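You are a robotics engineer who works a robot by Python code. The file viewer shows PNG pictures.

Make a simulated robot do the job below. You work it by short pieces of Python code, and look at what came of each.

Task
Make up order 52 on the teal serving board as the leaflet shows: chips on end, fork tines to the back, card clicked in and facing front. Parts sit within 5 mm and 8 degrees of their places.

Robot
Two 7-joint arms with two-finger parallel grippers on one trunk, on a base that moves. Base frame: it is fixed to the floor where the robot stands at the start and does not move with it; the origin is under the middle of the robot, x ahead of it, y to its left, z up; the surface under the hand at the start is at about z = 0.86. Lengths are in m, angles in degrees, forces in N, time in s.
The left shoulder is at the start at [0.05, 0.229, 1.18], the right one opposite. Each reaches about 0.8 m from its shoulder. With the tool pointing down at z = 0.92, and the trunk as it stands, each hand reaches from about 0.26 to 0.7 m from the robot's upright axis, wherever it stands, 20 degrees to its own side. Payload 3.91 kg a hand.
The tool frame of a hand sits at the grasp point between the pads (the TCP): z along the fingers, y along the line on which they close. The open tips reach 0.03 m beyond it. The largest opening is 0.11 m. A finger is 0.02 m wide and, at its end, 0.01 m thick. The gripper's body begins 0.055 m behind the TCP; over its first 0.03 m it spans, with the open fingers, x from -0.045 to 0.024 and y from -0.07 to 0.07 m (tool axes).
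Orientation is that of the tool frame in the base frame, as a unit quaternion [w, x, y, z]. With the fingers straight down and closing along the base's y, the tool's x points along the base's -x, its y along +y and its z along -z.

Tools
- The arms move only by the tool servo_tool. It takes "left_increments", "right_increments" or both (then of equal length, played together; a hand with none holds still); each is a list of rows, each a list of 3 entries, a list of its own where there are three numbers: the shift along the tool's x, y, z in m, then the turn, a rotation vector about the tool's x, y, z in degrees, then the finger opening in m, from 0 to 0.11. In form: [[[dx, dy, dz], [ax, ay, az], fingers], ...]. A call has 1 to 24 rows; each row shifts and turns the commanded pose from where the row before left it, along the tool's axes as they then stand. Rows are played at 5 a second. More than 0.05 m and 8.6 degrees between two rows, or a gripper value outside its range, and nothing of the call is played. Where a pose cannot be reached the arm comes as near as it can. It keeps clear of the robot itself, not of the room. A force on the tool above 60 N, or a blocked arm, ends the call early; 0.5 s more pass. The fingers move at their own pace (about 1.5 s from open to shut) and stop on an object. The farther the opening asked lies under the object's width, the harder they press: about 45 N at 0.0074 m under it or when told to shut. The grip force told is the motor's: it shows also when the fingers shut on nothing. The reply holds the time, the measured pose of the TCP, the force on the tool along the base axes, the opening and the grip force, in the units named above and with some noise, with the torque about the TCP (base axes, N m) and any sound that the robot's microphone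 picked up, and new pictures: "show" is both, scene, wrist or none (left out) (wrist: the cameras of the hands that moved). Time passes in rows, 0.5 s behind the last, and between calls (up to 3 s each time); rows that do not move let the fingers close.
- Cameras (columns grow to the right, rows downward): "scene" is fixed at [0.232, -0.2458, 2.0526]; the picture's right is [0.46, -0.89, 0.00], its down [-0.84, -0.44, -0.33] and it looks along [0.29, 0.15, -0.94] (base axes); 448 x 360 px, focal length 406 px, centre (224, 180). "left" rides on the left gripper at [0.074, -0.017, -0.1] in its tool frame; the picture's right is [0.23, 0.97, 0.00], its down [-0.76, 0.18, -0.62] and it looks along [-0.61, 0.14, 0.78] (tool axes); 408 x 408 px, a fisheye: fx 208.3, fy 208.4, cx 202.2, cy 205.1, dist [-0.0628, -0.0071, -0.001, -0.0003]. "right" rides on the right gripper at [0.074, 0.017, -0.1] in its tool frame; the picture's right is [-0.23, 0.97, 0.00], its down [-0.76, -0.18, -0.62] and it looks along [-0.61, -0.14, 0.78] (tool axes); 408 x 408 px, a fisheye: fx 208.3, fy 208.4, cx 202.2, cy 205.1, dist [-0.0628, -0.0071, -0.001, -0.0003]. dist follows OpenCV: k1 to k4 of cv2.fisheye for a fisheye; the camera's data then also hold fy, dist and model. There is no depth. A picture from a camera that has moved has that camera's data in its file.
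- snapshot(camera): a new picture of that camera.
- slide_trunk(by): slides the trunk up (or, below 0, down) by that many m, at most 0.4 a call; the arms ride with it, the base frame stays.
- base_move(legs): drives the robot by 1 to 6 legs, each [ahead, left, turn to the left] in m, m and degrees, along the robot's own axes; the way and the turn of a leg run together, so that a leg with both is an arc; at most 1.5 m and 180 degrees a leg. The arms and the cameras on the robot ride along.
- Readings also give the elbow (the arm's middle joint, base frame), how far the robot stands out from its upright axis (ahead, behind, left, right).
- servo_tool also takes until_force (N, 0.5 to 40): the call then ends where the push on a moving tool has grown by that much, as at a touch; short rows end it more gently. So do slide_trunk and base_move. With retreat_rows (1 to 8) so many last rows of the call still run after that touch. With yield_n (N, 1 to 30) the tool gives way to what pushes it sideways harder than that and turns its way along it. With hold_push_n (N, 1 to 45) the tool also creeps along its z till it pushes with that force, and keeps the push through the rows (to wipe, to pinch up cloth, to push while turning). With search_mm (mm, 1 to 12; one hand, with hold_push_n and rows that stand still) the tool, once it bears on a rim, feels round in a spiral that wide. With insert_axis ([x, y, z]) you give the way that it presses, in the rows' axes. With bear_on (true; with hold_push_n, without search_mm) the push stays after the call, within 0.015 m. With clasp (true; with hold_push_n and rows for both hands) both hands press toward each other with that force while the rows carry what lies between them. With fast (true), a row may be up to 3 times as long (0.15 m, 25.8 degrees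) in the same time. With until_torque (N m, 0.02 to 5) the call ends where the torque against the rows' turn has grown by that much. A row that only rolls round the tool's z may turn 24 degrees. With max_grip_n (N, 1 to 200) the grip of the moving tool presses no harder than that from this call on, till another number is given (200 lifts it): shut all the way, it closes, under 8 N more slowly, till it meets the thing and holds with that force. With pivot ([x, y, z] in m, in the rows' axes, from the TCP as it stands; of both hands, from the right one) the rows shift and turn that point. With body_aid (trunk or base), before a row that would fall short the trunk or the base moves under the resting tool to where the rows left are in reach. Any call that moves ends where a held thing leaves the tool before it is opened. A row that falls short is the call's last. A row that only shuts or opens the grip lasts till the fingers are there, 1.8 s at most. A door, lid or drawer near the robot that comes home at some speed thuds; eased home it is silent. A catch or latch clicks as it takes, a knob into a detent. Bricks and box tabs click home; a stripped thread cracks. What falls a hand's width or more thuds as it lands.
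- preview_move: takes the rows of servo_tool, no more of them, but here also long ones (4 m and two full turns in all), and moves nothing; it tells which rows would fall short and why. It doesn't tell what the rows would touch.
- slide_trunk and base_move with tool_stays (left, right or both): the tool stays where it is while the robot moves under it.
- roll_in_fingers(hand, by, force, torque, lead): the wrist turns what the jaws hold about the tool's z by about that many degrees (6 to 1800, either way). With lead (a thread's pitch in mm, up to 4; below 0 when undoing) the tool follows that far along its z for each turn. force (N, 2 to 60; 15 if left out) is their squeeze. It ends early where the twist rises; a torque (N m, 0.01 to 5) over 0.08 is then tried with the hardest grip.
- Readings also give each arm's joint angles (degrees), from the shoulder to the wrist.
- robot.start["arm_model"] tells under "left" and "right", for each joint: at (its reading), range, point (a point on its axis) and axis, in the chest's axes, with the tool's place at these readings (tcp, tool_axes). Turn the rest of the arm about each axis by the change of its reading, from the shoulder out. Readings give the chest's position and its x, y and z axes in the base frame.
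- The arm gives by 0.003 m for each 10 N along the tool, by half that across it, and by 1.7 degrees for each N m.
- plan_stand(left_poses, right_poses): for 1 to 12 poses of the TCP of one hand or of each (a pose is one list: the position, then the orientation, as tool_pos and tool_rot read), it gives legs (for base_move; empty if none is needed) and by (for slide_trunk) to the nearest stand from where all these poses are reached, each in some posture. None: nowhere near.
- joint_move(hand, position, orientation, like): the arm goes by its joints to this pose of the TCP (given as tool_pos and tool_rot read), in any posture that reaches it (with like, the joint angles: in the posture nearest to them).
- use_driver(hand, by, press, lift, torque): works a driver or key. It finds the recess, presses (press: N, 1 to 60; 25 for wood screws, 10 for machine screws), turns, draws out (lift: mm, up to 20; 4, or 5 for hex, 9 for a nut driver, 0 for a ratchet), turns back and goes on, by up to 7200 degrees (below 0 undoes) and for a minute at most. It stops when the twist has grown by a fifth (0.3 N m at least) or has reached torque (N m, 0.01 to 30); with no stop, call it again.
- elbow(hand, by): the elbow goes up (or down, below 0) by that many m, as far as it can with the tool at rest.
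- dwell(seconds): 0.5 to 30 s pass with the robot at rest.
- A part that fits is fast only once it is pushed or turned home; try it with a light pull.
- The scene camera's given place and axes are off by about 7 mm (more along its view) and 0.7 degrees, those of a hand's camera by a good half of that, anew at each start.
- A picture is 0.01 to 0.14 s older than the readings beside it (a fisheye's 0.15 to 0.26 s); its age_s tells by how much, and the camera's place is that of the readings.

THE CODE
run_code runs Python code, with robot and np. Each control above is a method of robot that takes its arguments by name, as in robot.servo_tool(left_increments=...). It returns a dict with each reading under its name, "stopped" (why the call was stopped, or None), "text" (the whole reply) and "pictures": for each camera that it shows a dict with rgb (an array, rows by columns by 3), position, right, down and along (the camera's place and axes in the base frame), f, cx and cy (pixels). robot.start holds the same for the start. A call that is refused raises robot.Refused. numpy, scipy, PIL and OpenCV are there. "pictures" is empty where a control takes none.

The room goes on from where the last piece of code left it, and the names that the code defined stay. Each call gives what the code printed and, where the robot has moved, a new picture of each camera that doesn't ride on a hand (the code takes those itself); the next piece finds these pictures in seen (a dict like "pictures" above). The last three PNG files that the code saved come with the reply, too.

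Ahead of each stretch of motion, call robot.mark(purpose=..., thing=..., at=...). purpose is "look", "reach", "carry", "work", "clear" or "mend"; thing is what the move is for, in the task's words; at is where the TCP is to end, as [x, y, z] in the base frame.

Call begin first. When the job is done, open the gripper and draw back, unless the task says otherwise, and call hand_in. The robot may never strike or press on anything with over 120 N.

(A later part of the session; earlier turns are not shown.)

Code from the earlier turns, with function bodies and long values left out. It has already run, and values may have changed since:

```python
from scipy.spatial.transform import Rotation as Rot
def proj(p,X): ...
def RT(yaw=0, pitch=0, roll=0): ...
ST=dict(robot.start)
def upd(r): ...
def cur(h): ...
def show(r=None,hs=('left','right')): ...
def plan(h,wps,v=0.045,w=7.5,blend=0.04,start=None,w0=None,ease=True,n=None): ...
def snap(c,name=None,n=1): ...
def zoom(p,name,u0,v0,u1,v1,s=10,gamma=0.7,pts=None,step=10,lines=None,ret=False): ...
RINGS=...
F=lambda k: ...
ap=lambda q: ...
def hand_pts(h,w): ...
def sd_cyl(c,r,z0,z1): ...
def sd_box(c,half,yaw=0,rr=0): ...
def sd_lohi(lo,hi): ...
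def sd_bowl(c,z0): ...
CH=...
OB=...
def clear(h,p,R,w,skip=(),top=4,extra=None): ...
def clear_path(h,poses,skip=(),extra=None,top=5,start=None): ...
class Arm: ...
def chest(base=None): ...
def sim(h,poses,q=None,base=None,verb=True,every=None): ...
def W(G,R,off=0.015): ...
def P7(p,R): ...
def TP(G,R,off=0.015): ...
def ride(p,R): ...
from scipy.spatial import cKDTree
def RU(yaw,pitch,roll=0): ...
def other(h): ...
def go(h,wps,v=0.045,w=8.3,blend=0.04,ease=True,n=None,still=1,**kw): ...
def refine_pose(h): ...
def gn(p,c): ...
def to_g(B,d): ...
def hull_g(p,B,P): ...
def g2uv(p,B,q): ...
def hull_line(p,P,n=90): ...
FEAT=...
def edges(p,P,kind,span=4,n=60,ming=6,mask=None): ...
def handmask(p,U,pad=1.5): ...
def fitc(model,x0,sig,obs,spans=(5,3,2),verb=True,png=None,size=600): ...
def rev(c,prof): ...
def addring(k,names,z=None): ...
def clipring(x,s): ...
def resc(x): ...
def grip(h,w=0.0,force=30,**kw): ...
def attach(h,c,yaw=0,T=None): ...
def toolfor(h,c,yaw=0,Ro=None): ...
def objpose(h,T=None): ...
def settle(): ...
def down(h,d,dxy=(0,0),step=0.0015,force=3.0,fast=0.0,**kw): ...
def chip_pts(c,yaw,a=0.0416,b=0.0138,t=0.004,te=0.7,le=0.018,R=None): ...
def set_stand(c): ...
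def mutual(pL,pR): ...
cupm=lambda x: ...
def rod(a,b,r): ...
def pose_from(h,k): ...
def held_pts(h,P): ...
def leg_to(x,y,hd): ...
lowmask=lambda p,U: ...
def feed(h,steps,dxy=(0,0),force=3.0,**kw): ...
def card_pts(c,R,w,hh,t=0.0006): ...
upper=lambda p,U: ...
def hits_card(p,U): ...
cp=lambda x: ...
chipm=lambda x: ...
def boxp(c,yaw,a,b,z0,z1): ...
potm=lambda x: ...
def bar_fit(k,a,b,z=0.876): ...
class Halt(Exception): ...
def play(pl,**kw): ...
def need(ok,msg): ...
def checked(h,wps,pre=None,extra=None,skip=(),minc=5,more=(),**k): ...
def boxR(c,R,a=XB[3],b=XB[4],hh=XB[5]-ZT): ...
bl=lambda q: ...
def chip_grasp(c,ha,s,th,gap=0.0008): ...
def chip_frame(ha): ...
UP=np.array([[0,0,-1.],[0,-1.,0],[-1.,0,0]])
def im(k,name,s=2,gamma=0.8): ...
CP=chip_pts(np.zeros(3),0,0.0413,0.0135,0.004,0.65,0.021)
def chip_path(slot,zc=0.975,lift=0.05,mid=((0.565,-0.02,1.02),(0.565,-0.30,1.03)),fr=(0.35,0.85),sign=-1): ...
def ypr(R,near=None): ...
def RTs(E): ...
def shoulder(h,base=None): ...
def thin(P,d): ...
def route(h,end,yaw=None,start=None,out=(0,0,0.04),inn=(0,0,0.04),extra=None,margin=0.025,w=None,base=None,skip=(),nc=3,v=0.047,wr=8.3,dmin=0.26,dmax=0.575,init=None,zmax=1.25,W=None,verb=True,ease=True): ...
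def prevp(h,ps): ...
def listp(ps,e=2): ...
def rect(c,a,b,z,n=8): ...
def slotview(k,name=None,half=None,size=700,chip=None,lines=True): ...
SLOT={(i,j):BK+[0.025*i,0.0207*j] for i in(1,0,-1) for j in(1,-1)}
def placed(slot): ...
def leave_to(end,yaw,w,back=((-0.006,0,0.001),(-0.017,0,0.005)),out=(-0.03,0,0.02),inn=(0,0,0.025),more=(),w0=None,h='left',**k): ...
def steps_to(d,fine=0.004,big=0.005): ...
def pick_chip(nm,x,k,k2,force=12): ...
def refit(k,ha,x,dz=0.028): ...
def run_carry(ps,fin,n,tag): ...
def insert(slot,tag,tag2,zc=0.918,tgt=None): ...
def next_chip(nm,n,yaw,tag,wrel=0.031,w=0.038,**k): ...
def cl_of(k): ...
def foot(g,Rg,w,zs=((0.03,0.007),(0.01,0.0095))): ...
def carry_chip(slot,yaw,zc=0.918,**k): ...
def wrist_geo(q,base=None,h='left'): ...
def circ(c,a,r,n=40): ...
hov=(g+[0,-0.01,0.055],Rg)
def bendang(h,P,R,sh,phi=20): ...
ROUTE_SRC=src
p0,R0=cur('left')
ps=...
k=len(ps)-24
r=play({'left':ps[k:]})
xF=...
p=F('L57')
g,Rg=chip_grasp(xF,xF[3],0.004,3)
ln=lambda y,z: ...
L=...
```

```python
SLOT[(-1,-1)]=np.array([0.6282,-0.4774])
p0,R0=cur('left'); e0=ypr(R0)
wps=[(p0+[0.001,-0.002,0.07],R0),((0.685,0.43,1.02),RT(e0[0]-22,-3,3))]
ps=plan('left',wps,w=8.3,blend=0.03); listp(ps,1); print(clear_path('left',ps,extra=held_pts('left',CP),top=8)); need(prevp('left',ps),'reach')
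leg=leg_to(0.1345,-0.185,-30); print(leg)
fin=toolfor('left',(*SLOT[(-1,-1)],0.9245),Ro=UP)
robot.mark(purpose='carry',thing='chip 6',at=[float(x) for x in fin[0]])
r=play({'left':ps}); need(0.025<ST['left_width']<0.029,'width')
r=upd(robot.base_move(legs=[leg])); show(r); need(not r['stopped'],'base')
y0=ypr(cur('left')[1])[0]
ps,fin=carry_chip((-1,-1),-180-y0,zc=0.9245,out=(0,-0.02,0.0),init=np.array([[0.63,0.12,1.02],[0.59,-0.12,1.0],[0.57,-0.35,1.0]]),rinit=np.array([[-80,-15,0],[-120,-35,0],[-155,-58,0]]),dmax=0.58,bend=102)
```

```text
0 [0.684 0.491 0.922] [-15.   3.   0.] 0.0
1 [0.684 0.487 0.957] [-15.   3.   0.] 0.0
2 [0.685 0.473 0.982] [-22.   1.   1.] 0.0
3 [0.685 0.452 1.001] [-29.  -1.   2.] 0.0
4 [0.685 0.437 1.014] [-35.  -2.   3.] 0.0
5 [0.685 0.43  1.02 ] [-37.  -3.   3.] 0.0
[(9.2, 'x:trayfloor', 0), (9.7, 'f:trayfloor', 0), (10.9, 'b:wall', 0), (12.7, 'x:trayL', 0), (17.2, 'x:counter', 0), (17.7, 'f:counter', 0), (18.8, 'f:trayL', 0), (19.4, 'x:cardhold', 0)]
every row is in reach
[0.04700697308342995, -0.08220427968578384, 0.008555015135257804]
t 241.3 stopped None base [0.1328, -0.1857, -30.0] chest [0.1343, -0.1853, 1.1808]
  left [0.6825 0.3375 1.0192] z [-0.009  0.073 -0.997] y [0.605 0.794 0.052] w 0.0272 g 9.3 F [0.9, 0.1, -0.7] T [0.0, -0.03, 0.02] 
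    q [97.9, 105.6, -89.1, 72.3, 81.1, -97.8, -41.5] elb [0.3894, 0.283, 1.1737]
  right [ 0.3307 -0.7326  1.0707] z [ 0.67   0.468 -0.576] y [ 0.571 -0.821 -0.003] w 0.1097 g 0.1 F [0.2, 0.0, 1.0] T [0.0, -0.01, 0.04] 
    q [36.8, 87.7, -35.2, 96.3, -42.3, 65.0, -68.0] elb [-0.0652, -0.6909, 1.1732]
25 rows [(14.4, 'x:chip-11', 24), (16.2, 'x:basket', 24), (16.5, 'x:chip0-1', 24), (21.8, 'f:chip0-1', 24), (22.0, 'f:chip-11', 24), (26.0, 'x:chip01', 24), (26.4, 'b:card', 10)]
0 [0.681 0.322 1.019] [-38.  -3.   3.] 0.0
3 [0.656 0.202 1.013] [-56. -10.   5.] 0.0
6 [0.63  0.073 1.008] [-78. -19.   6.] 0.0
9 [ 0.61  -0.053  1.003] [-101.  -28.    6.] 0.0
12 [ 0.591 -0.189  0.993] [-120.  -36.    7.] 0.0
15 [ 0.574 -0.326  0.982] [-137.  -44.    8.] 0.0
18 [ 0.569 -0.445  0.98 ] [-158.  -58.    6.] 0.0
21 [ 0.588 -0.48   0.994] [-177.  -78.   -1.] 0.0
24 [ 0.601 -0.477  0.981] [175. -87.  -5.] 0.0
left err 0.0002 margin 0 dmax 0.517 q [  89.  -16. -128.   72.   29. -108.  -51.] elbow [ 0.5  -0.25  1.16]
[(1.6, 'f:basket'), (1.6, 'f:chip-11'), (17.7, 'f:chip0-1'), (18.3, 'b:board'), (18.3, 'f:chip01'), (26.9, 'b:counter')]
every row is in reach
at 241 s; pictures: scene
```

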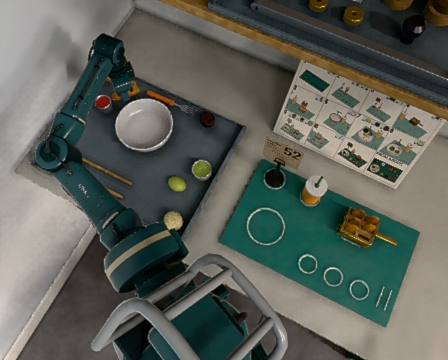

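```python
ps,fin=carry_chip((-1,-1),-180-y0,zc=0.9245,out=(0,-0.02,0.0),init=np.array([[0.63,0.12,1.02],[0.59,-0.12,1.0],[0.57,-0.35,1.0]]),rinit=np.array([[-80,-15,0],[-120,-35,0],[-155,-58,0]]),dmax=0.58,bend=103,v=0.0492,wr=8.5)
need(len(ps)<=24,'long')
run_carry(ps,fin,6,'59'); print(SLOT[(-1,-1)])
```

```text
24 rows [(14.4, 'x:chip-11', 23), (16.2, 'x:basket', 23), (16.5, 'x:chip0-1', 23), (21.8, 'f:chip0-1', 23), (22.0, 'f:chip-11', 23), (26.0, 'x:chip01', 23), (26.9, 'b:card', 9)]
0 [0.681 0.321 1.019] [-38.  -3.   3.] 0.0
3 [0.656 0.194 1.011] [-57. -10.   5.] 0.0
6 [0.628 0.057 1.004] [-80. -19.   6.] 0.0
9 [ 0.605 -0.076  0.999] [-103.  -29.    6.] 0.0
12 [ 0.584 -0.22   0.987] [-123.  -37.    7.] 0.0
15 [ 0.567 -0.364  0.975] [-142.  -47.    8.] 0.0
18 [ 0.57  -0.463  0.98 ] [-163.  -63.    4.] 0.0
21 [ 0.595 -0.48   0.994] [179. -83.  -3.] 0.0
23 [ 0.601 -0.477  0.981] [175. -87.  -5.] 0.0
left err 0.0002 margin 0 dmax 0.517 q [  89.  -16. -128.   72.   29. -108.  -51.] elbow [ 0.5  -0.25  1.16]
[(1.6, 'f:basket'), (1.6, 'f:chip-11'), (17.7, 'f:chip0-1'), (18.3, 'b:board'), (18.3, 'f:chip01'), (26.9, 'b:counter')]
every row is in reach
t 247.1 stopped None base [0.1328, -0.186, -30.0] chest [0.1354, -0.1842, 1.1815]
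  left [ 0.6015 -0.4793  0.9814] z [ 0.999 -0.001 -0.047] y [-0.002 -1.    -0.004] w 0.0272 g 9.3 F [-0.3, 0.5, 0.4] T [0.01, 0.0, -0.01] 
    q [89.3, -16.8, -128.8, 71.6, 30.4, -107.4, -50.4] elb [0.4906, -0.2482, 1.1656]
   left joints allow a turn about the tool's z of [130.0, -270.0]
chip [ 0.6283 -0.4786  0.9751] bottom [ 0.6284 -0.4786  0.9338]
[ 0.6282 -0.4774]
at 247 s; pictures: scene, a.png, b.png, c.png
```

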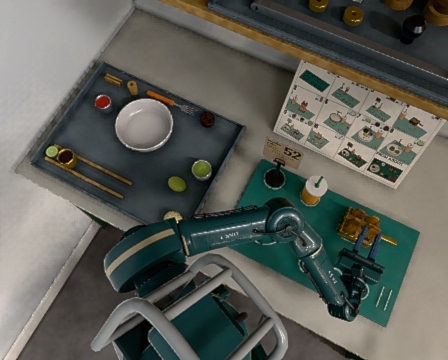

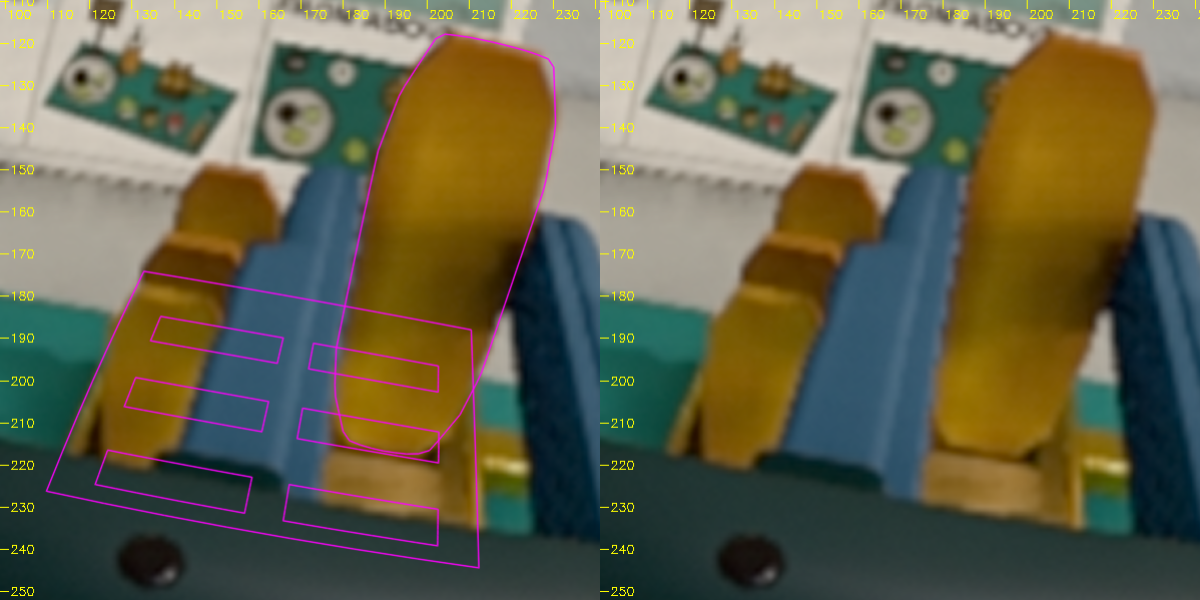

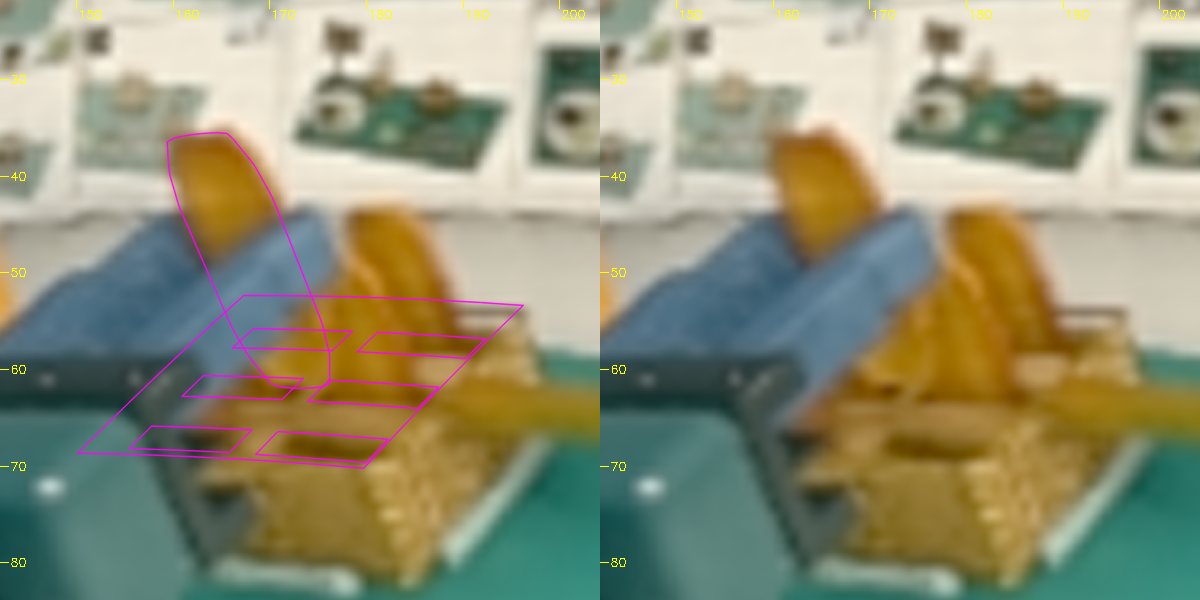

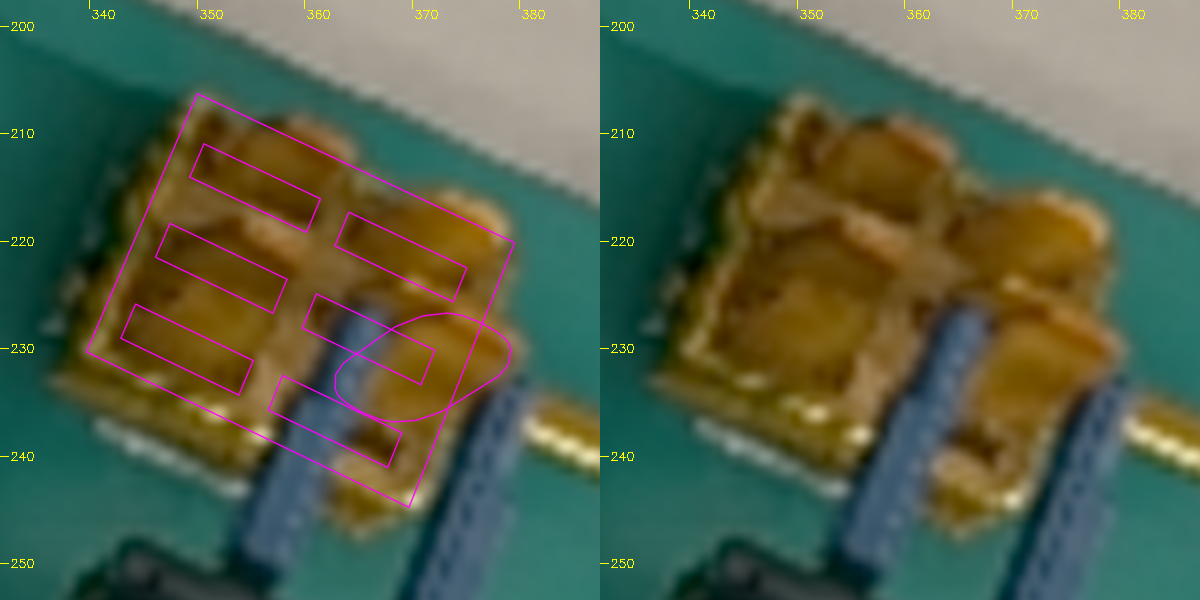

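```python
c=insert((-1,-1),'59','60',zc=0.9248,tgt=SLOT[(-1,-1)]+[-0.0008,0.0])
im('L60','b.png')
```

```text
t 250.6 stopped None base [0.1328, -0.186, -30.0] chest [0.1344, -0.1858, 1.1787]
  left [ 0.6008 -0.4779  0.9313] z [ 0.999  0.    -0.045] y [-0.    -1.    -0.003] w 0.0272 g 9.7 F [-0.2, 0.9, 0.1] T [0.03, -0.01, 0.02] 
    q [76.5, -14.5, -123.0, 64.8, 15.1, -107.8, -55.2] elb [0.4936, -0.2319, 1.1014]
chip [ 0.6281 -0.4772  0.9244]
at 251 s; pictures: scene, a.png, b.png
```

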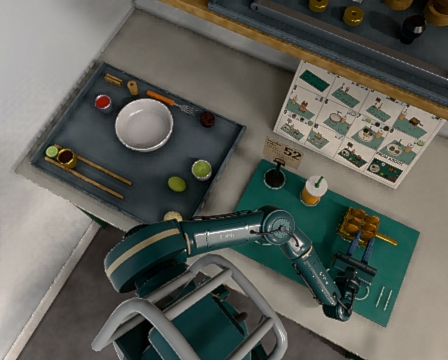

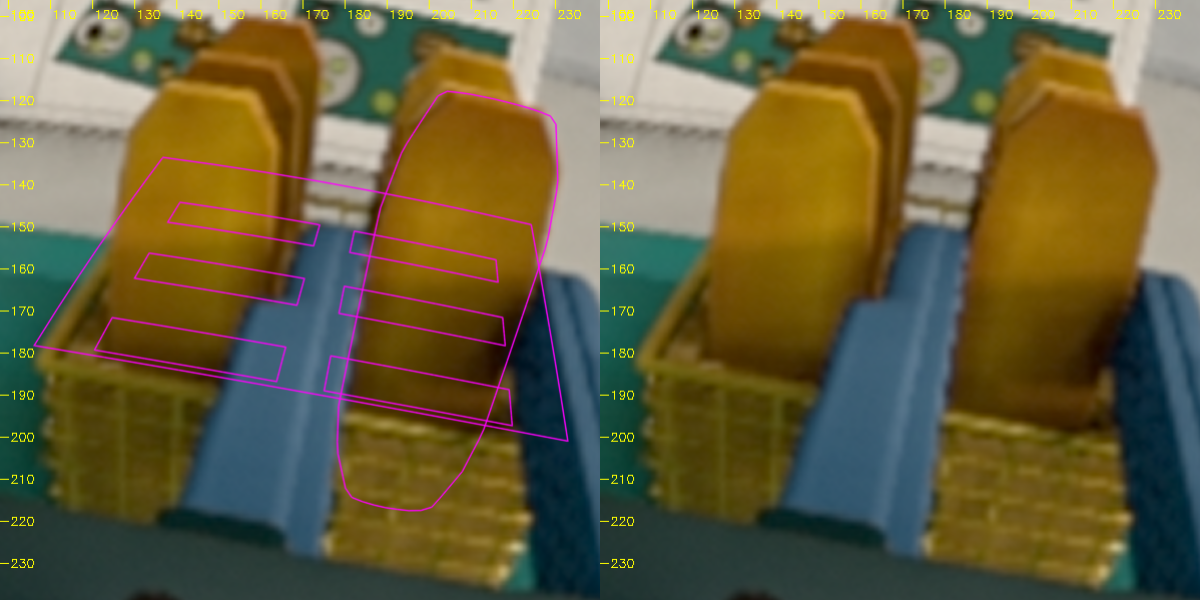

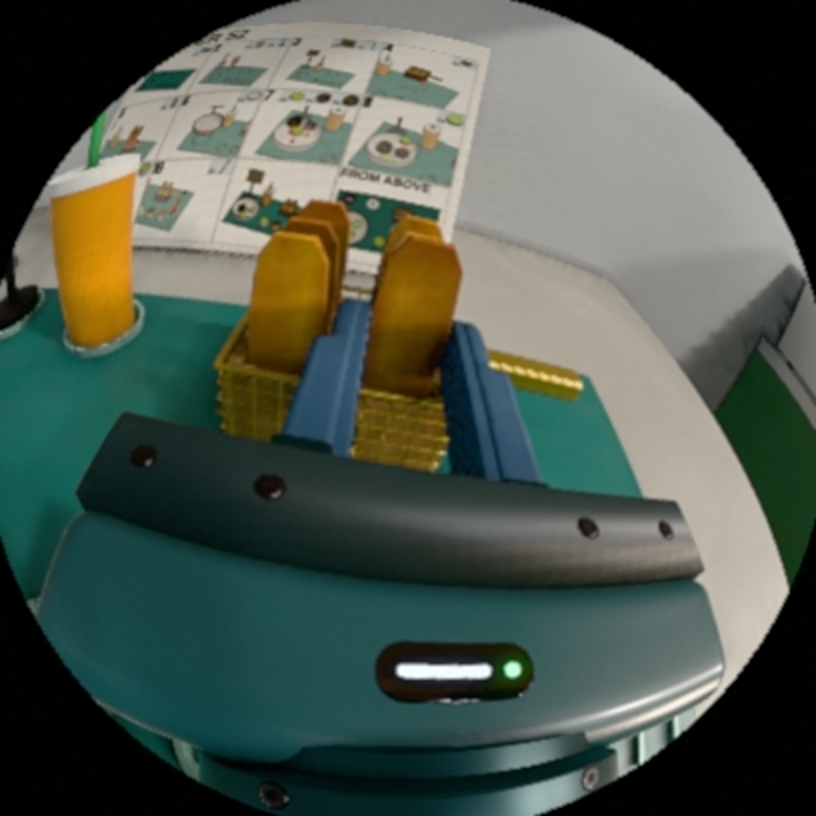

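```python
print(FEAT)
ZF=0.868
bowlm=lambda x:rev(x,[(x[2],ZF),(x[3],ZF+0.010),(x[4],ZF+0.02),(x[5],ZF+0.032),(x[6]-0.0005,x[7]-0.004),(x[6],x[7]-0.001),(x[6]-0.001,x[7])])
x0=np.array([0.6526,0.2643,0.05,0.066,0.076,0.083,0.088,0.919]); sg=np.array([0.003,0.003,0.008,0.006,0.005,0.004,0.003,0.003])
obs=[(F(k),(0.33,0.33,0.33)) for k in('L45','L57','L41','L49')]+[(F('S59'),(0.33,0.33,0.33))]
def inpic(p,U): return (np.hypot(U[:,0]-p['cx'],U[:,1]-p['cy'])<205) if p['cam']!='scene' else np.ones(len(U),bool)
obs=[o+(inpic,) for o in obs]
XBW=fitc(bowlm,x0,sg,obs,spans=(6,4,3),png='a.png',size=380)
zoom(F('L45'),'b.png',0,0,210,200,5,0.9,step=20)
```

```text
{'or': (1, 0, -1), 'gr': (0, 1, -1), 'dark': (-0.33, -0.33, -0.33), 'lite': (0.33, 0.33, 0.33), 'red': (1, -1, 0), 'R': (1, 0, 0), 'B': (0, 0, 1), 'green': (-0.5, 1, -0.5), 'notteal': (1, -1, 0)}
fit [0.6487 0.2628 0.05   0.0712 0.0813 0.0856 0.0895 0.9239] sd [0.0002 0.0002 0.008  0.0003 0.0002 0.0005 0.0002 0.0002] n [25, 33, 23, 28, 60] med px 0.27
at 251 s; pictures: a.png, b.png
```

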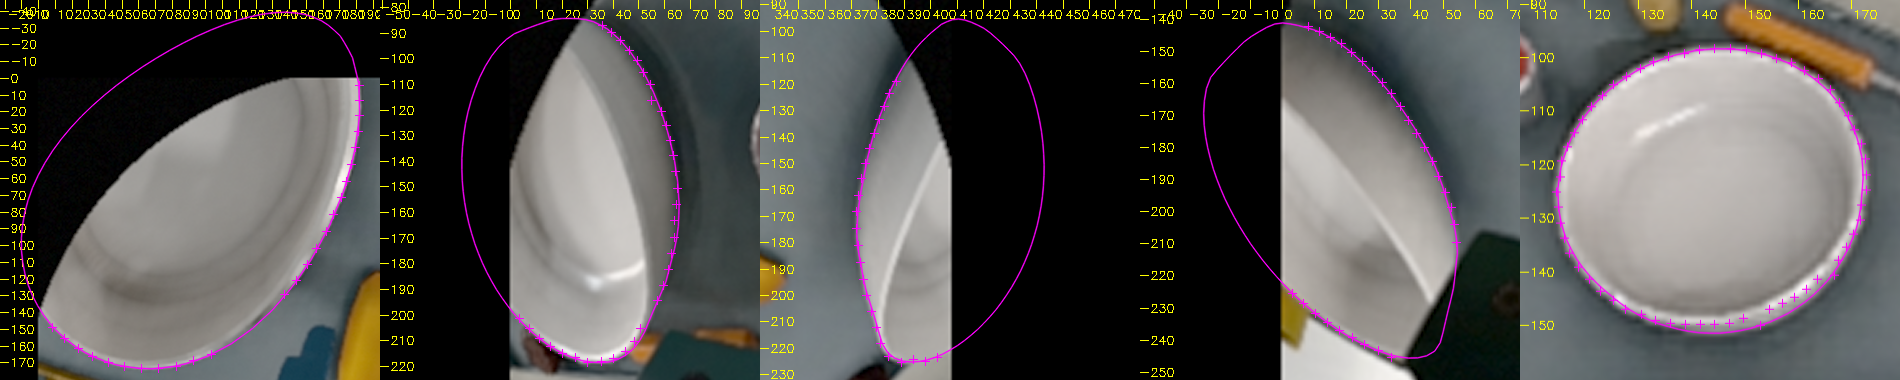

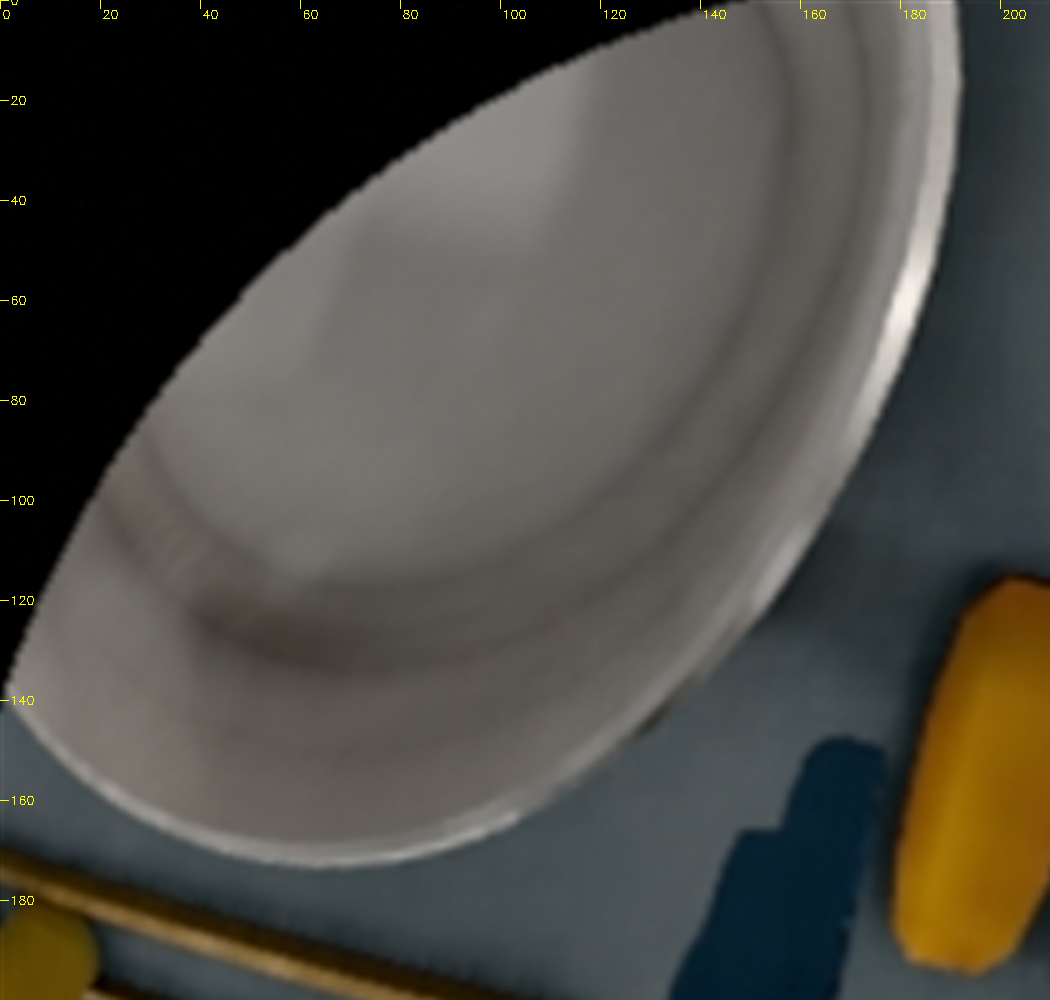

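```python
placed((-1,-1))
PROF=np.array([[0,0.004],[0.055,0.004],[0.069,0.011],[0.079,0.021],[0.0838,0.033],[0.0878,0.0545]])
def sd_bowl(c,z0,prof=PROF,t=0.002):
    def f(P):
        q=np.c_[np.hypot(P[:,0]-c[0],P[:,1]-c[1]),P[:,2]-z0]; d=np.full(len(q),9.)
        for a,b in zip(prof[:-1],prof[1:]):
            t_=np.clip((q-a)@(b-a)/((b-a)@(b-a)),0,1); d=np.minimum(d,np.linalg.norm(q-a-t_[:,None]*(b-a),axis=1))
        return d-t
    return f
OB['bowl']=sd_bowl(XBW[:2],ZF)
def bowl_grasp(x,al=135,tilt=9.0,depth=0.023):
    R=RT(al-270,0,tilt); u=np.array([np.cos(np.radians(al)),np.sin(np.radians(al)),0])
    rim=np.r_[x[:2],x[7]]+u*(x[6]-0.0017); return rim+R[:,2]*(depth-0.03),R
g,Rg=bowl_grasp(XBW); hov=(g-0.04*Rg[:,2],Rg); print(g,Rg[:,2],clear('left',g,Rg,0.031))
pose_from('left','L60'); other('left'); y0=ypr(cur('left')[1])[0]
ps=leave_to(hov,45,0.031,back=((-0.006,0,0.002),(-0.017,0,0.007)),out=(-0.03,0,0.03),inn=(0,0,0.015),more=[(g,Rg,0.031)],init=np.array([[0.57,-0.28,0.98],[0.58,-0.05,0.99],[0.58,0.17,1.0]]),bend=103); listp(ps,3); sim('left',ps)
need(len(ps)<=24,'long'); need(clear_path('left',ps[2:],start=ps[1][:2],top=1)[0][0]>9,'clear')
robot.mark(purpose='clear',thing='chip 6',at=[float(x) for x in ps[1][0]])
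r=grip('left',0.031,12); print(r.get('heard'))
robot.mark(purpose='reach',thing='bowl',at=[float(x) for x in g])
r=play({'left':ps}); settle(); show(r,('left',))
snap('left','L61',4); snap('right','R61',4); snap('scene','S61',4); im('L61','a.png')
print(F('L61')['T'][0],hov[0])
XBW2=fitc(bowlm,XBW,np.array([0.003,0.003,0.001,0.001,0.001,0.001,0.0004,0.0006]),[(F('L61'),'lite',inpic)],spans=(5,3,2),png='b.png',size=800)
slotview('R61','c.png',size=600)
```

```text
[0.5859 0.3256 0.9308] [ 0.1106 -0.1106 -0.9877] [(12.1, 'f:bowl'), (31.6, 'f:trayfloor'), (39.6, 'f:counter'), (61.4, 'b:bowl')]
22 rows [(12.1, 'f:basket', 0), (13.2, 'f:chip-1-1', 0), (14.2, 'f:chip-11', 0), (21.8, 'f:bowl', 21), (26.6, 'f:stand', 9), (26.8, 'f:cup', 6), (28.9, 'b:board', 0)]
every row is in reach
0 [ 0.595 -0.477  0.932] [175. -87.  -5.] 0.031
3 [ 0.565 -0.458  0.955] [172. -82.  -5.] 0.031
6 [ 0.577 -0.345  0.949] [169. -60.  -2.] 0.031
9 [ 0.61  -0.211  0.945] [-177.  -50.    1.] 0.031
12 [ 0.639 -0.076  0.952] [-158.  -45.    2.] 0.031
15 [0.643 0.058 0.979] [-146.  -37.    0.] 0.031
18 [0.61  0.188 1.008] [-144.  -20.   -0.] 0.031
21 [0.585 0.307 0.988] [-137.   -3.    7.] 0.031
23 [0.581 0.33  0.97 ] [-135.   -0.    9.] 0.031
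left err 0.0001 margin 0 dmax 0.534 q [  90.  129.  -94.   92.   97.  -81. -142.] elbow [0.27 0.3  1.18]
None
t 257.6 stopped None base [0.1328, -0.186, -30.0] chest [0.1343, -0.1858, 1.179]
  left [0.5849 0.3304 0.9725] z [ 0.105 -0.108 -0.989] y [ 0.695 -0.703  0.15 ] w 0.0315 g 0.2 F [-0.8, -0.5, 0.2] T [0.0, 0.04, -0.03] 
    q [105.5, 128.7, -96.0, 91.8, 87.3, -91.1, -141.9] elb [0.2701, 0.2918, 1.1302]
   left joints allow a turn about the tool's z of [30.0, -310.0]
[0.5846 0.3303 0.9722] [0.5814 0.3301 0.9703]
code32:45: RuntimeWarning: invalid value encountered in sqrt
  sd=np.sqrt(np.diag(np.linalg.pinv(s.jac.T@s.jac)))*sig
fit [0.6478 0.2629 0.05   0.0712 0.0779 0.0822 0.0898 0.9239] sd [0.0002 0.0006 0.001  0.001     nan 0.0006 0.0004 0.0005] n [52] med px 0.31
at 258 s; pictures: scene, a.png, b.png, c.png
```

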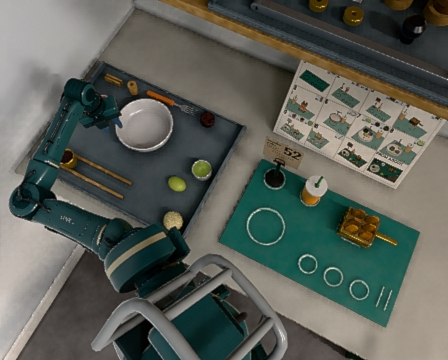

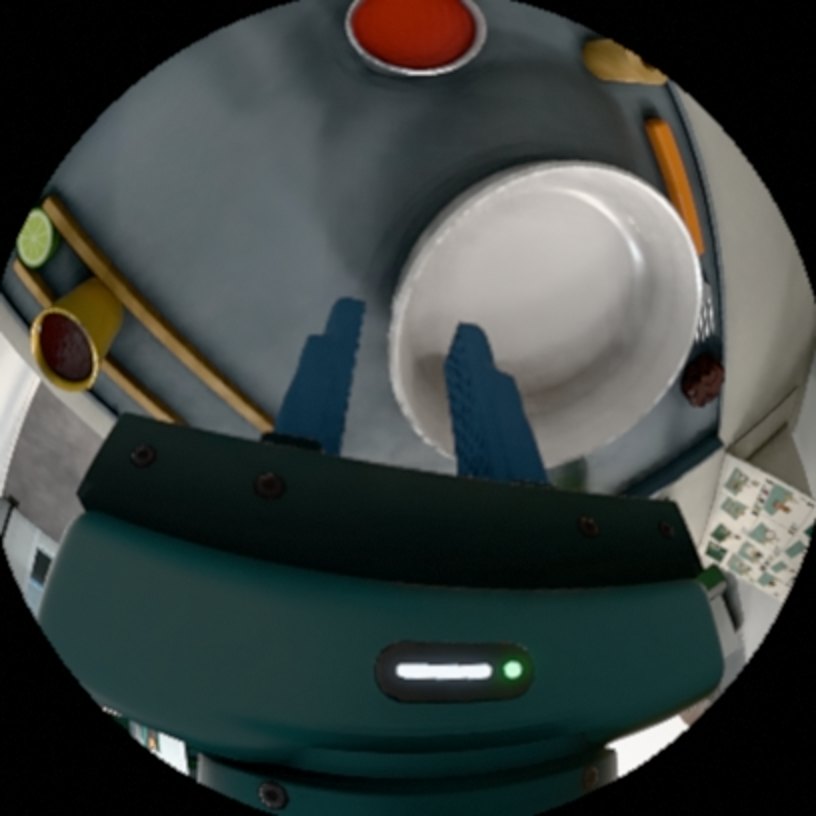

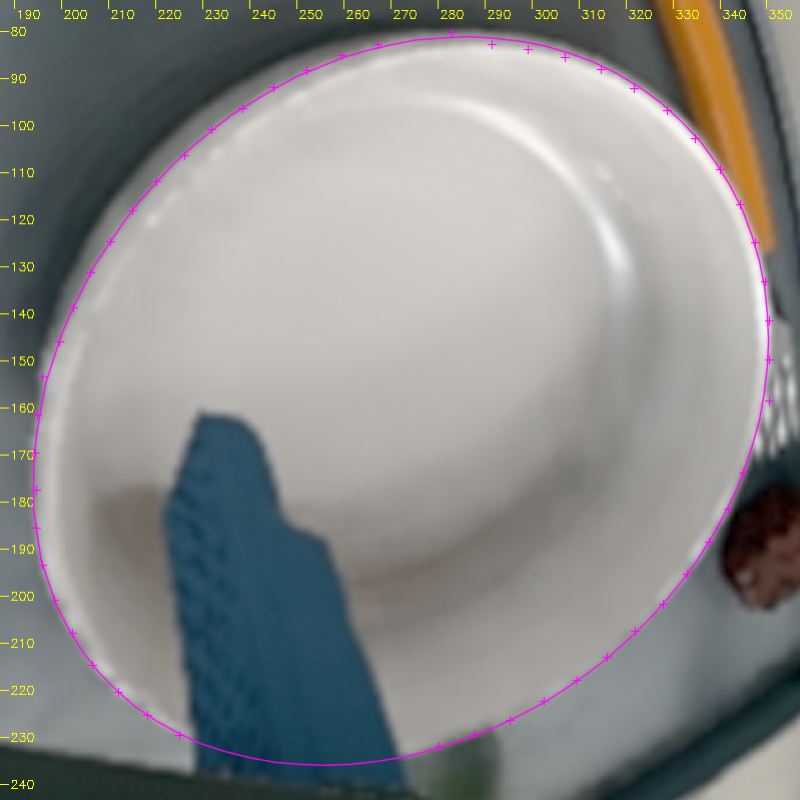

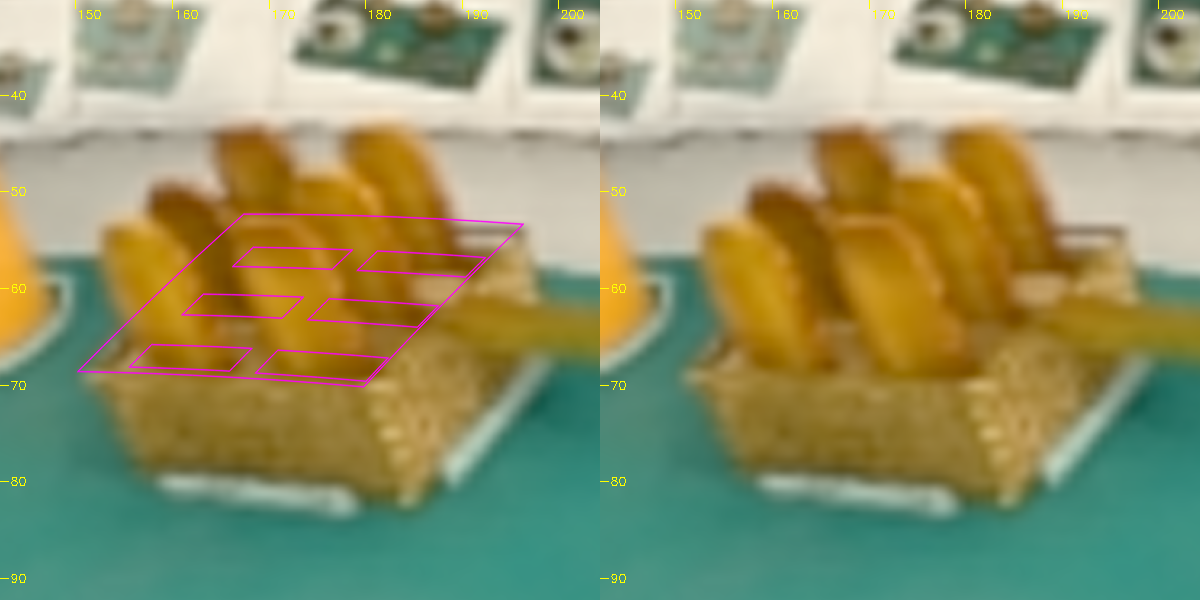

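```python
XBW[:2]=XBW2[:2]; XBW[6:]=XBW2[6:]; OB['bowl']=sd_bowl(XBW[:2],ZF)
g,Rg=bowl_grasp(XBW); pose_from('left','L61'); print(g)
r=go('left',[(g,Rg,0.031)],v=0.016,still=0); print(cur('left')[0],ST['left_wrist_force'])
r=grip('left',0.0,200); settle(); show(ST and r,('left',)); print(ST['left_mean force'])
snap('left','L62',4); snap('scene','S62',2)
rimm=lambda x:rev([0,0],[(0.0893,-0.004),(0.0898,-0.001),(0.0888,0)])@Rot.from_rotvec(np.radians([x[3],x[4],0])).as_matrix().T+x[:3]
xr=fitc(rimm,np.r_[XBW[:2],XBW[7],0,0],np.array([0.003,0.003,0.002,2,2]),[(F('L62'),'lite',inpic)],spans=(5,3,2),png='b.png',size=800)
xr1=fitc(rimm,np.r_[XBW[:2],XBW[7],0,0],np.array([0.003,0.003,0.002,2,2]),[(F('L61'),'lite',inpic)],spans=(5,3,2))
```

```text
[0.5847 0.326  0.9309]
[0.5842 0.326  0.9311] [0.7, 0.3, -0.6]
t 260.4 stopped None base [0.1328, -0.186, -30.0] chest [0.1349, -0.1855, 1.1796]
  left [0.5842 0.3256 0.9312] z [ 0.107 -0.111 -0.988] y [ 0.704 -0.693  0.154] w 0.0036 g 44.7 F [0.0, 0.1, -0.9] T [0.0, 0.14, 0.05] 
    q [108.3, 129.5, -103.7, 91.4, 85.7, -85.6, -141.8] elb [0.2682, 0.2924, 1.118]
   left_mean force [0.27, -0.11, 0.43]
   right_mean force [0.01, -0.1, -0.33]
   left joints allow a turn about the tool's z of [30.0, -320.0]
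[0.44, -0.39, 0.74]
fit [0.6425 0.2609 0.9248 0.3628 0.3474] sd [0.0011 0.0009 0.0015 0.4409 0.5448] n [33] med px 0.28
fit [ 0.6474  0.2622  0.9232  0.0736 -1.1953] sd [0.0002 0.0002 0.0004 0.2482 0.3309] n [51] med px 0.22
at 260 s; pictures: scene, b.png
```

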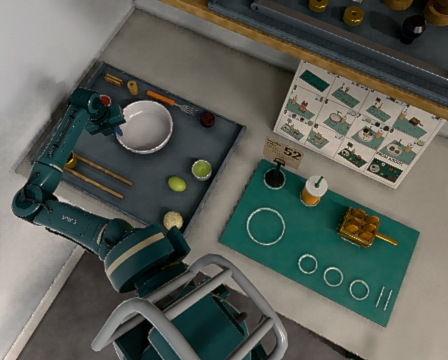

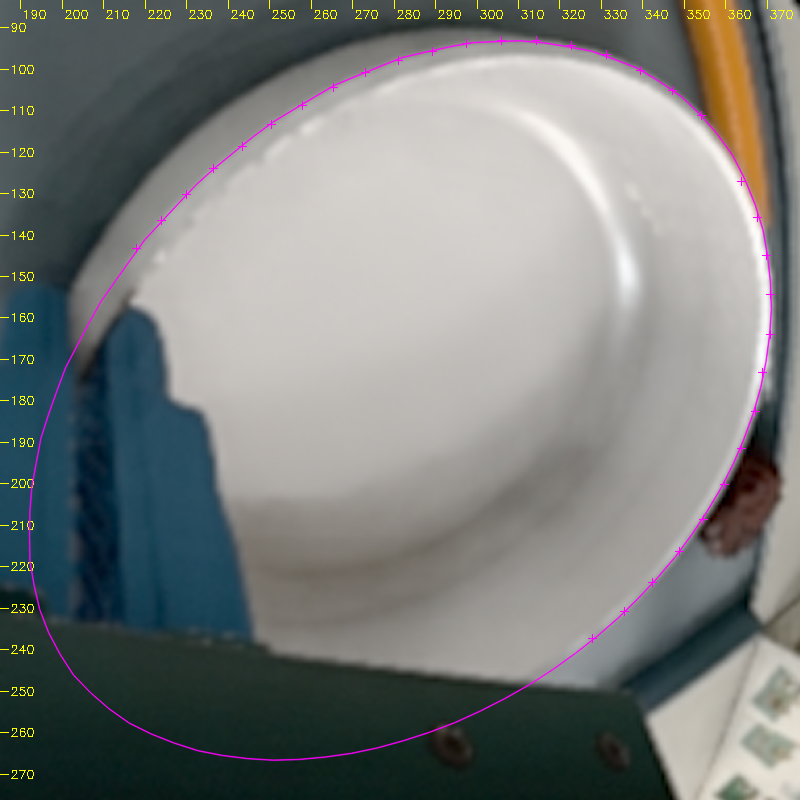

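```python
def nohand(p,U):
    if p['cam']!='scene': return inpic(p,U)
    t,R=cur('left'); f,b=hand_pts('left',0.03); uv=proj(p,t+np.vstack([f,b])@R.T); return cKDTree(uv).query(U)[0]>4
for k in('S59','S61','S62'):
    fitc(rimm,np.r_[XBW[:2],XBW[7],0,0],np.array([0.003,0.003,0.0002,0.2,0.2]),[(F(k),'lite',nohand)],spans=(3,2))
T=F('L62')['T']; print(T[0],F('L62')['position'])
x=fitc(rimm,np.r_[XBW[:2],XBW[7],0,0],np.array([0.0005,0.0005,0.002,3,3]),[(F('L62'),'lite',inpic)],spans=(5,3,2))
p=F('L62'); zoom(p,'a.png',180,80,390,280,4.5,1.0,lines=[hull_line(p,rimm(np.r_[XBW[:2],XBW[7],0,0]))],step=20)
p=F('L61'); zoom(p,'b.png',180,70,390,270,4.5,1.0,lines=[hull_line(p,rimm(np.r_[XBW[:2],XBW[7],0,0]))],step=20)
```

```text
fit [ 0.6485  0.2615  0.924   0.0528 -0.081 ] sd [0.0005 0.0006 0.0002 0.2167 0.2445] n [45] med px 0.20
fit [ 0.6484  0.2614  0.924   0.0602 -0.0743] sd [0.0005 0.0006 0.0002 0.2236 0.236 ] n [45] med px 0.19
fit [ 0.6426  0.2589  0.9239  0.0569 -0.0814] sd [0.0005 0.0006 0.0002 0.221  0.245 ] n [45] med px 0.17
[0.5848 0.3258 0.9309] [0.6106 0.3975 1.0273]
fit [0.6478 0.2628 0.9249 0.0242 1.8554] sd [0.0005 0.0004 0.0007 0.2832 0.5246] n [18] med px 0.21
at 260 s; pictures: a.png, b.png
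```

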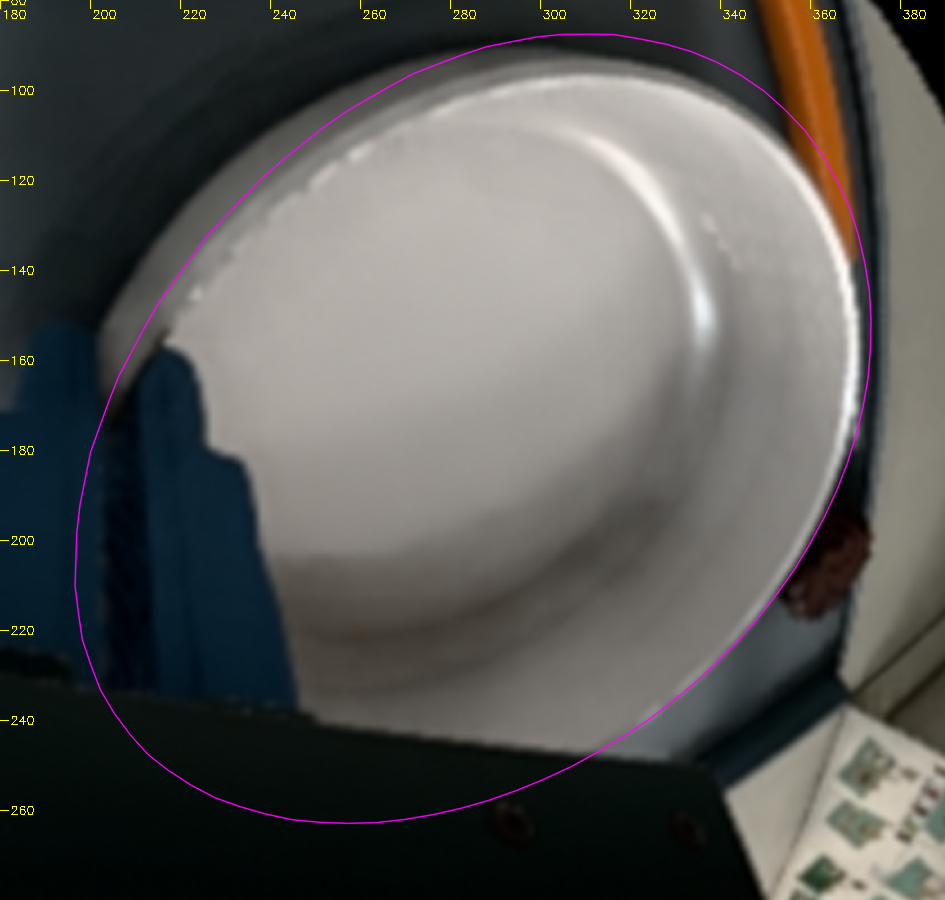

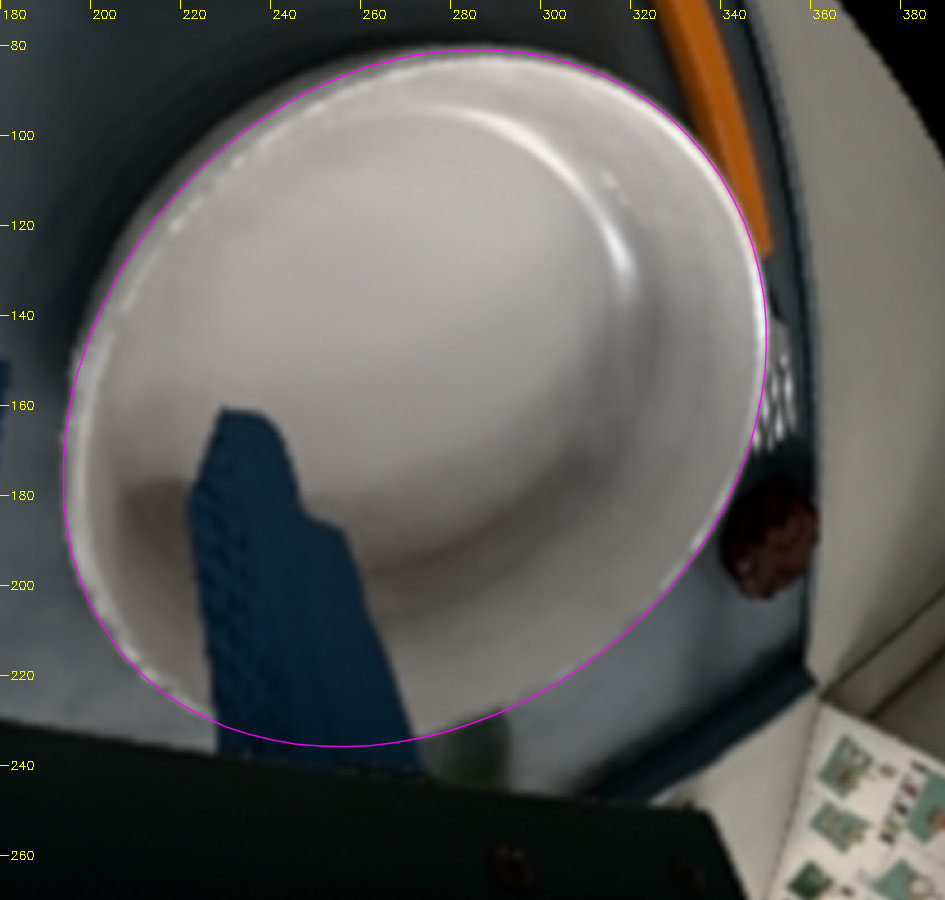

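```python
pose_from('left','L62'); attach('left',(0.6423,0.2606,ZF),0); OB.pop('bowl',None)
BP=rev([0,0],[(0.05,0),(0.071,0.01),(0.0813,0.02),(0.0856,0.032),(0.0898,0.056)])[::2]
RB=np.array(RINGS['bowl'][:2]); print(RINGS)
end=toolfor('left',(*RB,0.890),-45); fin=toolfor('left',(*RB,0.872),-45); print(fin[0],ypr(fin[1]))
other('left')
ps=route('left',end,yaw=-45,extra=held_pts('left',BP),out=(0,0,0.06),inn=(0,0,0.04),margin=0.025,v=0.04,dmin=0.258,init=np.array([[0.58,0.22,1.02],[0.56,0.08,1.02],[0.55,-0.06,1.0]])); listp(ps,2); sim('left',ps)
need(prevp('left',ps+[(*fin,0.0)]),'reach'); need(len(ps)<=24,'long')
```

```text
{'stand': (np.float64(0.6865586765480316), np.float64(-0.17682124518385728), np.float64(0.03203120797166197)), 'cup': (np.float64(0.6835762834985729), np.float64(-0.29685475154742264), np.float64(0.02887992511084126)), 'bowl': (np.float64(0.5387167162622747), np.float64(-0.21681843169163148), np.float64(0.053981562573742904)), 'p1': (np.float64(0.4938746537330197), np.float64(-0.3718400704435319), np.float64(0.024996203251748183)), 'p2': (np.float64(0.493843736734752), np.float64(-0.4498968795319294), np.float64(0.024852539809614736)), 'p3': (np.float64(0.4939534323152165), np.float64(-0.5280834566814793), np.float64(0.025063870576409904))}
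[ 0.5442 -0.1301  0.9349] [-179.6943    0.2087    8.9103]
16 rows [(6.4, 'x:trayfloor', 0), (14.4, 'x:counter', 0), (20.0, 'x:board', 15), (24.9, 'x:green', 5), (33.0, 'x:card', 10), (33.5, 'b:card', 15), (38.3, 'x:trayR', 9)]
0 [0.585 0.325 0.944] [-135.    0.    9.] 0.0
2 [0.581 0.285 0.99 ] [-139.    0.    7.] 0.0
4 [0.574 0.209 1.003] [-146.    0.    5.] 0.0
6 [0.567 0.133 1.01 ] [-153.    1.    4.] 0.0
8 [0.56  0.056 1.005] [-161.    1.    3.] 0.0
10 [ 0.554 -0.02   0.993] [-169.    1.    4.] 0.0
12 [ 0.547 -0.097  0.986] [-176.    0.    7.] 0.0
14 [ 0.544 -0.129  0.961] [-180.    0.    9.] 0.0
15 [ 0.544 -0.13   0.953] [-180.    0.    9.] 0.0
left err 0.0000 margin 7 dmax 0.452 q [ 79.  76. -87. 135.  83. -77. -91.] elbow [0.52 0.2  1.16]
every row is in reach
at 260 s; pictures: scene
```

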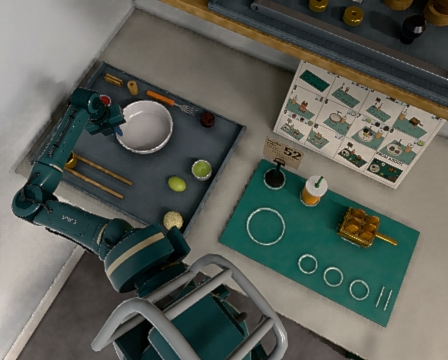

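```python
src=ROUTE_SRC.replace("rinit=None):","rinit=None,level=False):").replace("0.02*X[:,5],","((2.0 if level else 0.01)*(X[:,4:]-np.linspace(A[4:],B[4:],len(X)))).ravel(),")
ROUTE_SRC=src; exec(src)
BP=np.vstack([BP,rev([0,0],[(0.017,0),(0.034,0)])[::4]])
ps=route('left',end,yaw=-45,extra=held_pts('left',BP),out=(0,0,0.06),inn=(0,0,0.04),margin=0.025,v=0.04,dmin=0.258,level=True,init=np.array([[0.58,0.22,1.02],[0.56,0.08,1.02],[0.55,-0.06,1.0]])); listp(ps,2); sim('left',ps)
need(prevp('left',ps+[(*fin,0.0)]),'reach'); need(len(ps)<=24,'long')
robot.mark(purpose='carry',thing='bowl',at=[float(x) for x in fin[0]])
r=play({'left':ps}); settle(); show(r,('left',)); print(ST['left_mean force'])
snap('left','L63',4); snap('scene','S63',4); snap('right','R63',4)
c,Q=objpose('left',F('L63')['T']); rc=c+Q@[0,0,0.056]; print(c,rc)
x0=np.r_[rc,0,0]
xl=fitc(rimm,x0,np.array([0.003,0.003,0.002,2,2]),[(F('L63'),'lite',inpic)],spans=(5,3,2),png='a.png',size=600)
xs=fitc(rimm,xl,np.array([0.003,0.003,0.0002,0.2,0.2]),[(F('S63'),'lite',nohand)],spans=(3,2),png='b.png',size=600)
im('R63','c.png')
```

```text
16 rows [(6.4, 'x:trayfloor', 0), (14.4, 'x:counter', 0), (20.0, 'x:board', 15), (25.0, 'x:green', 9), (26.3, 'x:card', 10), (33.5, 'b:card', 15), (38.4, 'f:trayfloor', 0)]
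0 [0.585 0.325 0.944] [-135.    0.    9.] 0.0
2 [0.581 0.283 0.987] [-139.    0.    9.] 0.0
4 [0.574 0.207 0.994] [-147.    0.    9.] 0.0
6 [0.566 0.131 0.999] [-154.    0.    9.] 0.0
8 [0.56  0.055 0.997] [-162.    0.    9.] 0.0
10 [ 0.556 -0.021  0.99 ] [-170.    0.    9.] 0.0
12 [ 0.548 -0.098  0.986] [-177.    0.    9.] 0.0
14 [ 0.544 -0.129  0.96 ] [-180.    0.    9.] 0.0
15 [ 0.544 -0.13   0.953] [-180.    0.    9.] 0.0
left err 0.0000 margin 6 dmax 0.452 q [ 83.  76. -92. 135.  83. -76. -90.] elbow [0.52 0.2  1.17]
every row is in reach
t 264.6 stopped None base [0.1328, -0.186, -30.0] chest [0.1348, -0.1853, 1.1821]
  left [ 0.5426 -0.1282  0.9529] z [ 0.006 -0.154 -0.988] y [ 0.002 -0.988  0.154] w 0.0037 g 45.0 F [-0.4, -0.4, -3.6] T [0.37, -0.04, -0.01] 
    q [99.2, 75.3, -109.9, 135.6, 83.4, -71.9, -89.5] elb [0.5216, 0.1985, 1.1902]
   left joints allow a turn about the tool's z of [80.0, -260.0]
[0.01, 0.02, -4.29]
[ 0.5385 -0.215   0.8895] [ 0.538  -0.2152  0.9455]
fit [ 0.5367 -0.2161  0.9449 -1.573  -0.6254] sd [0.0003 0.0016 0.0019 0.8153 0.6599] n [23] med px 0.42
fit [ 0.5367 -0.2175  0.9449 -1.5726 -0.686 ] sd [0.0004 0.0004 0.0002 0.1993 0.225 ] n [47] med px 0.15
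at 265 s; pictures: scene, a.png, b.png, c.png
```

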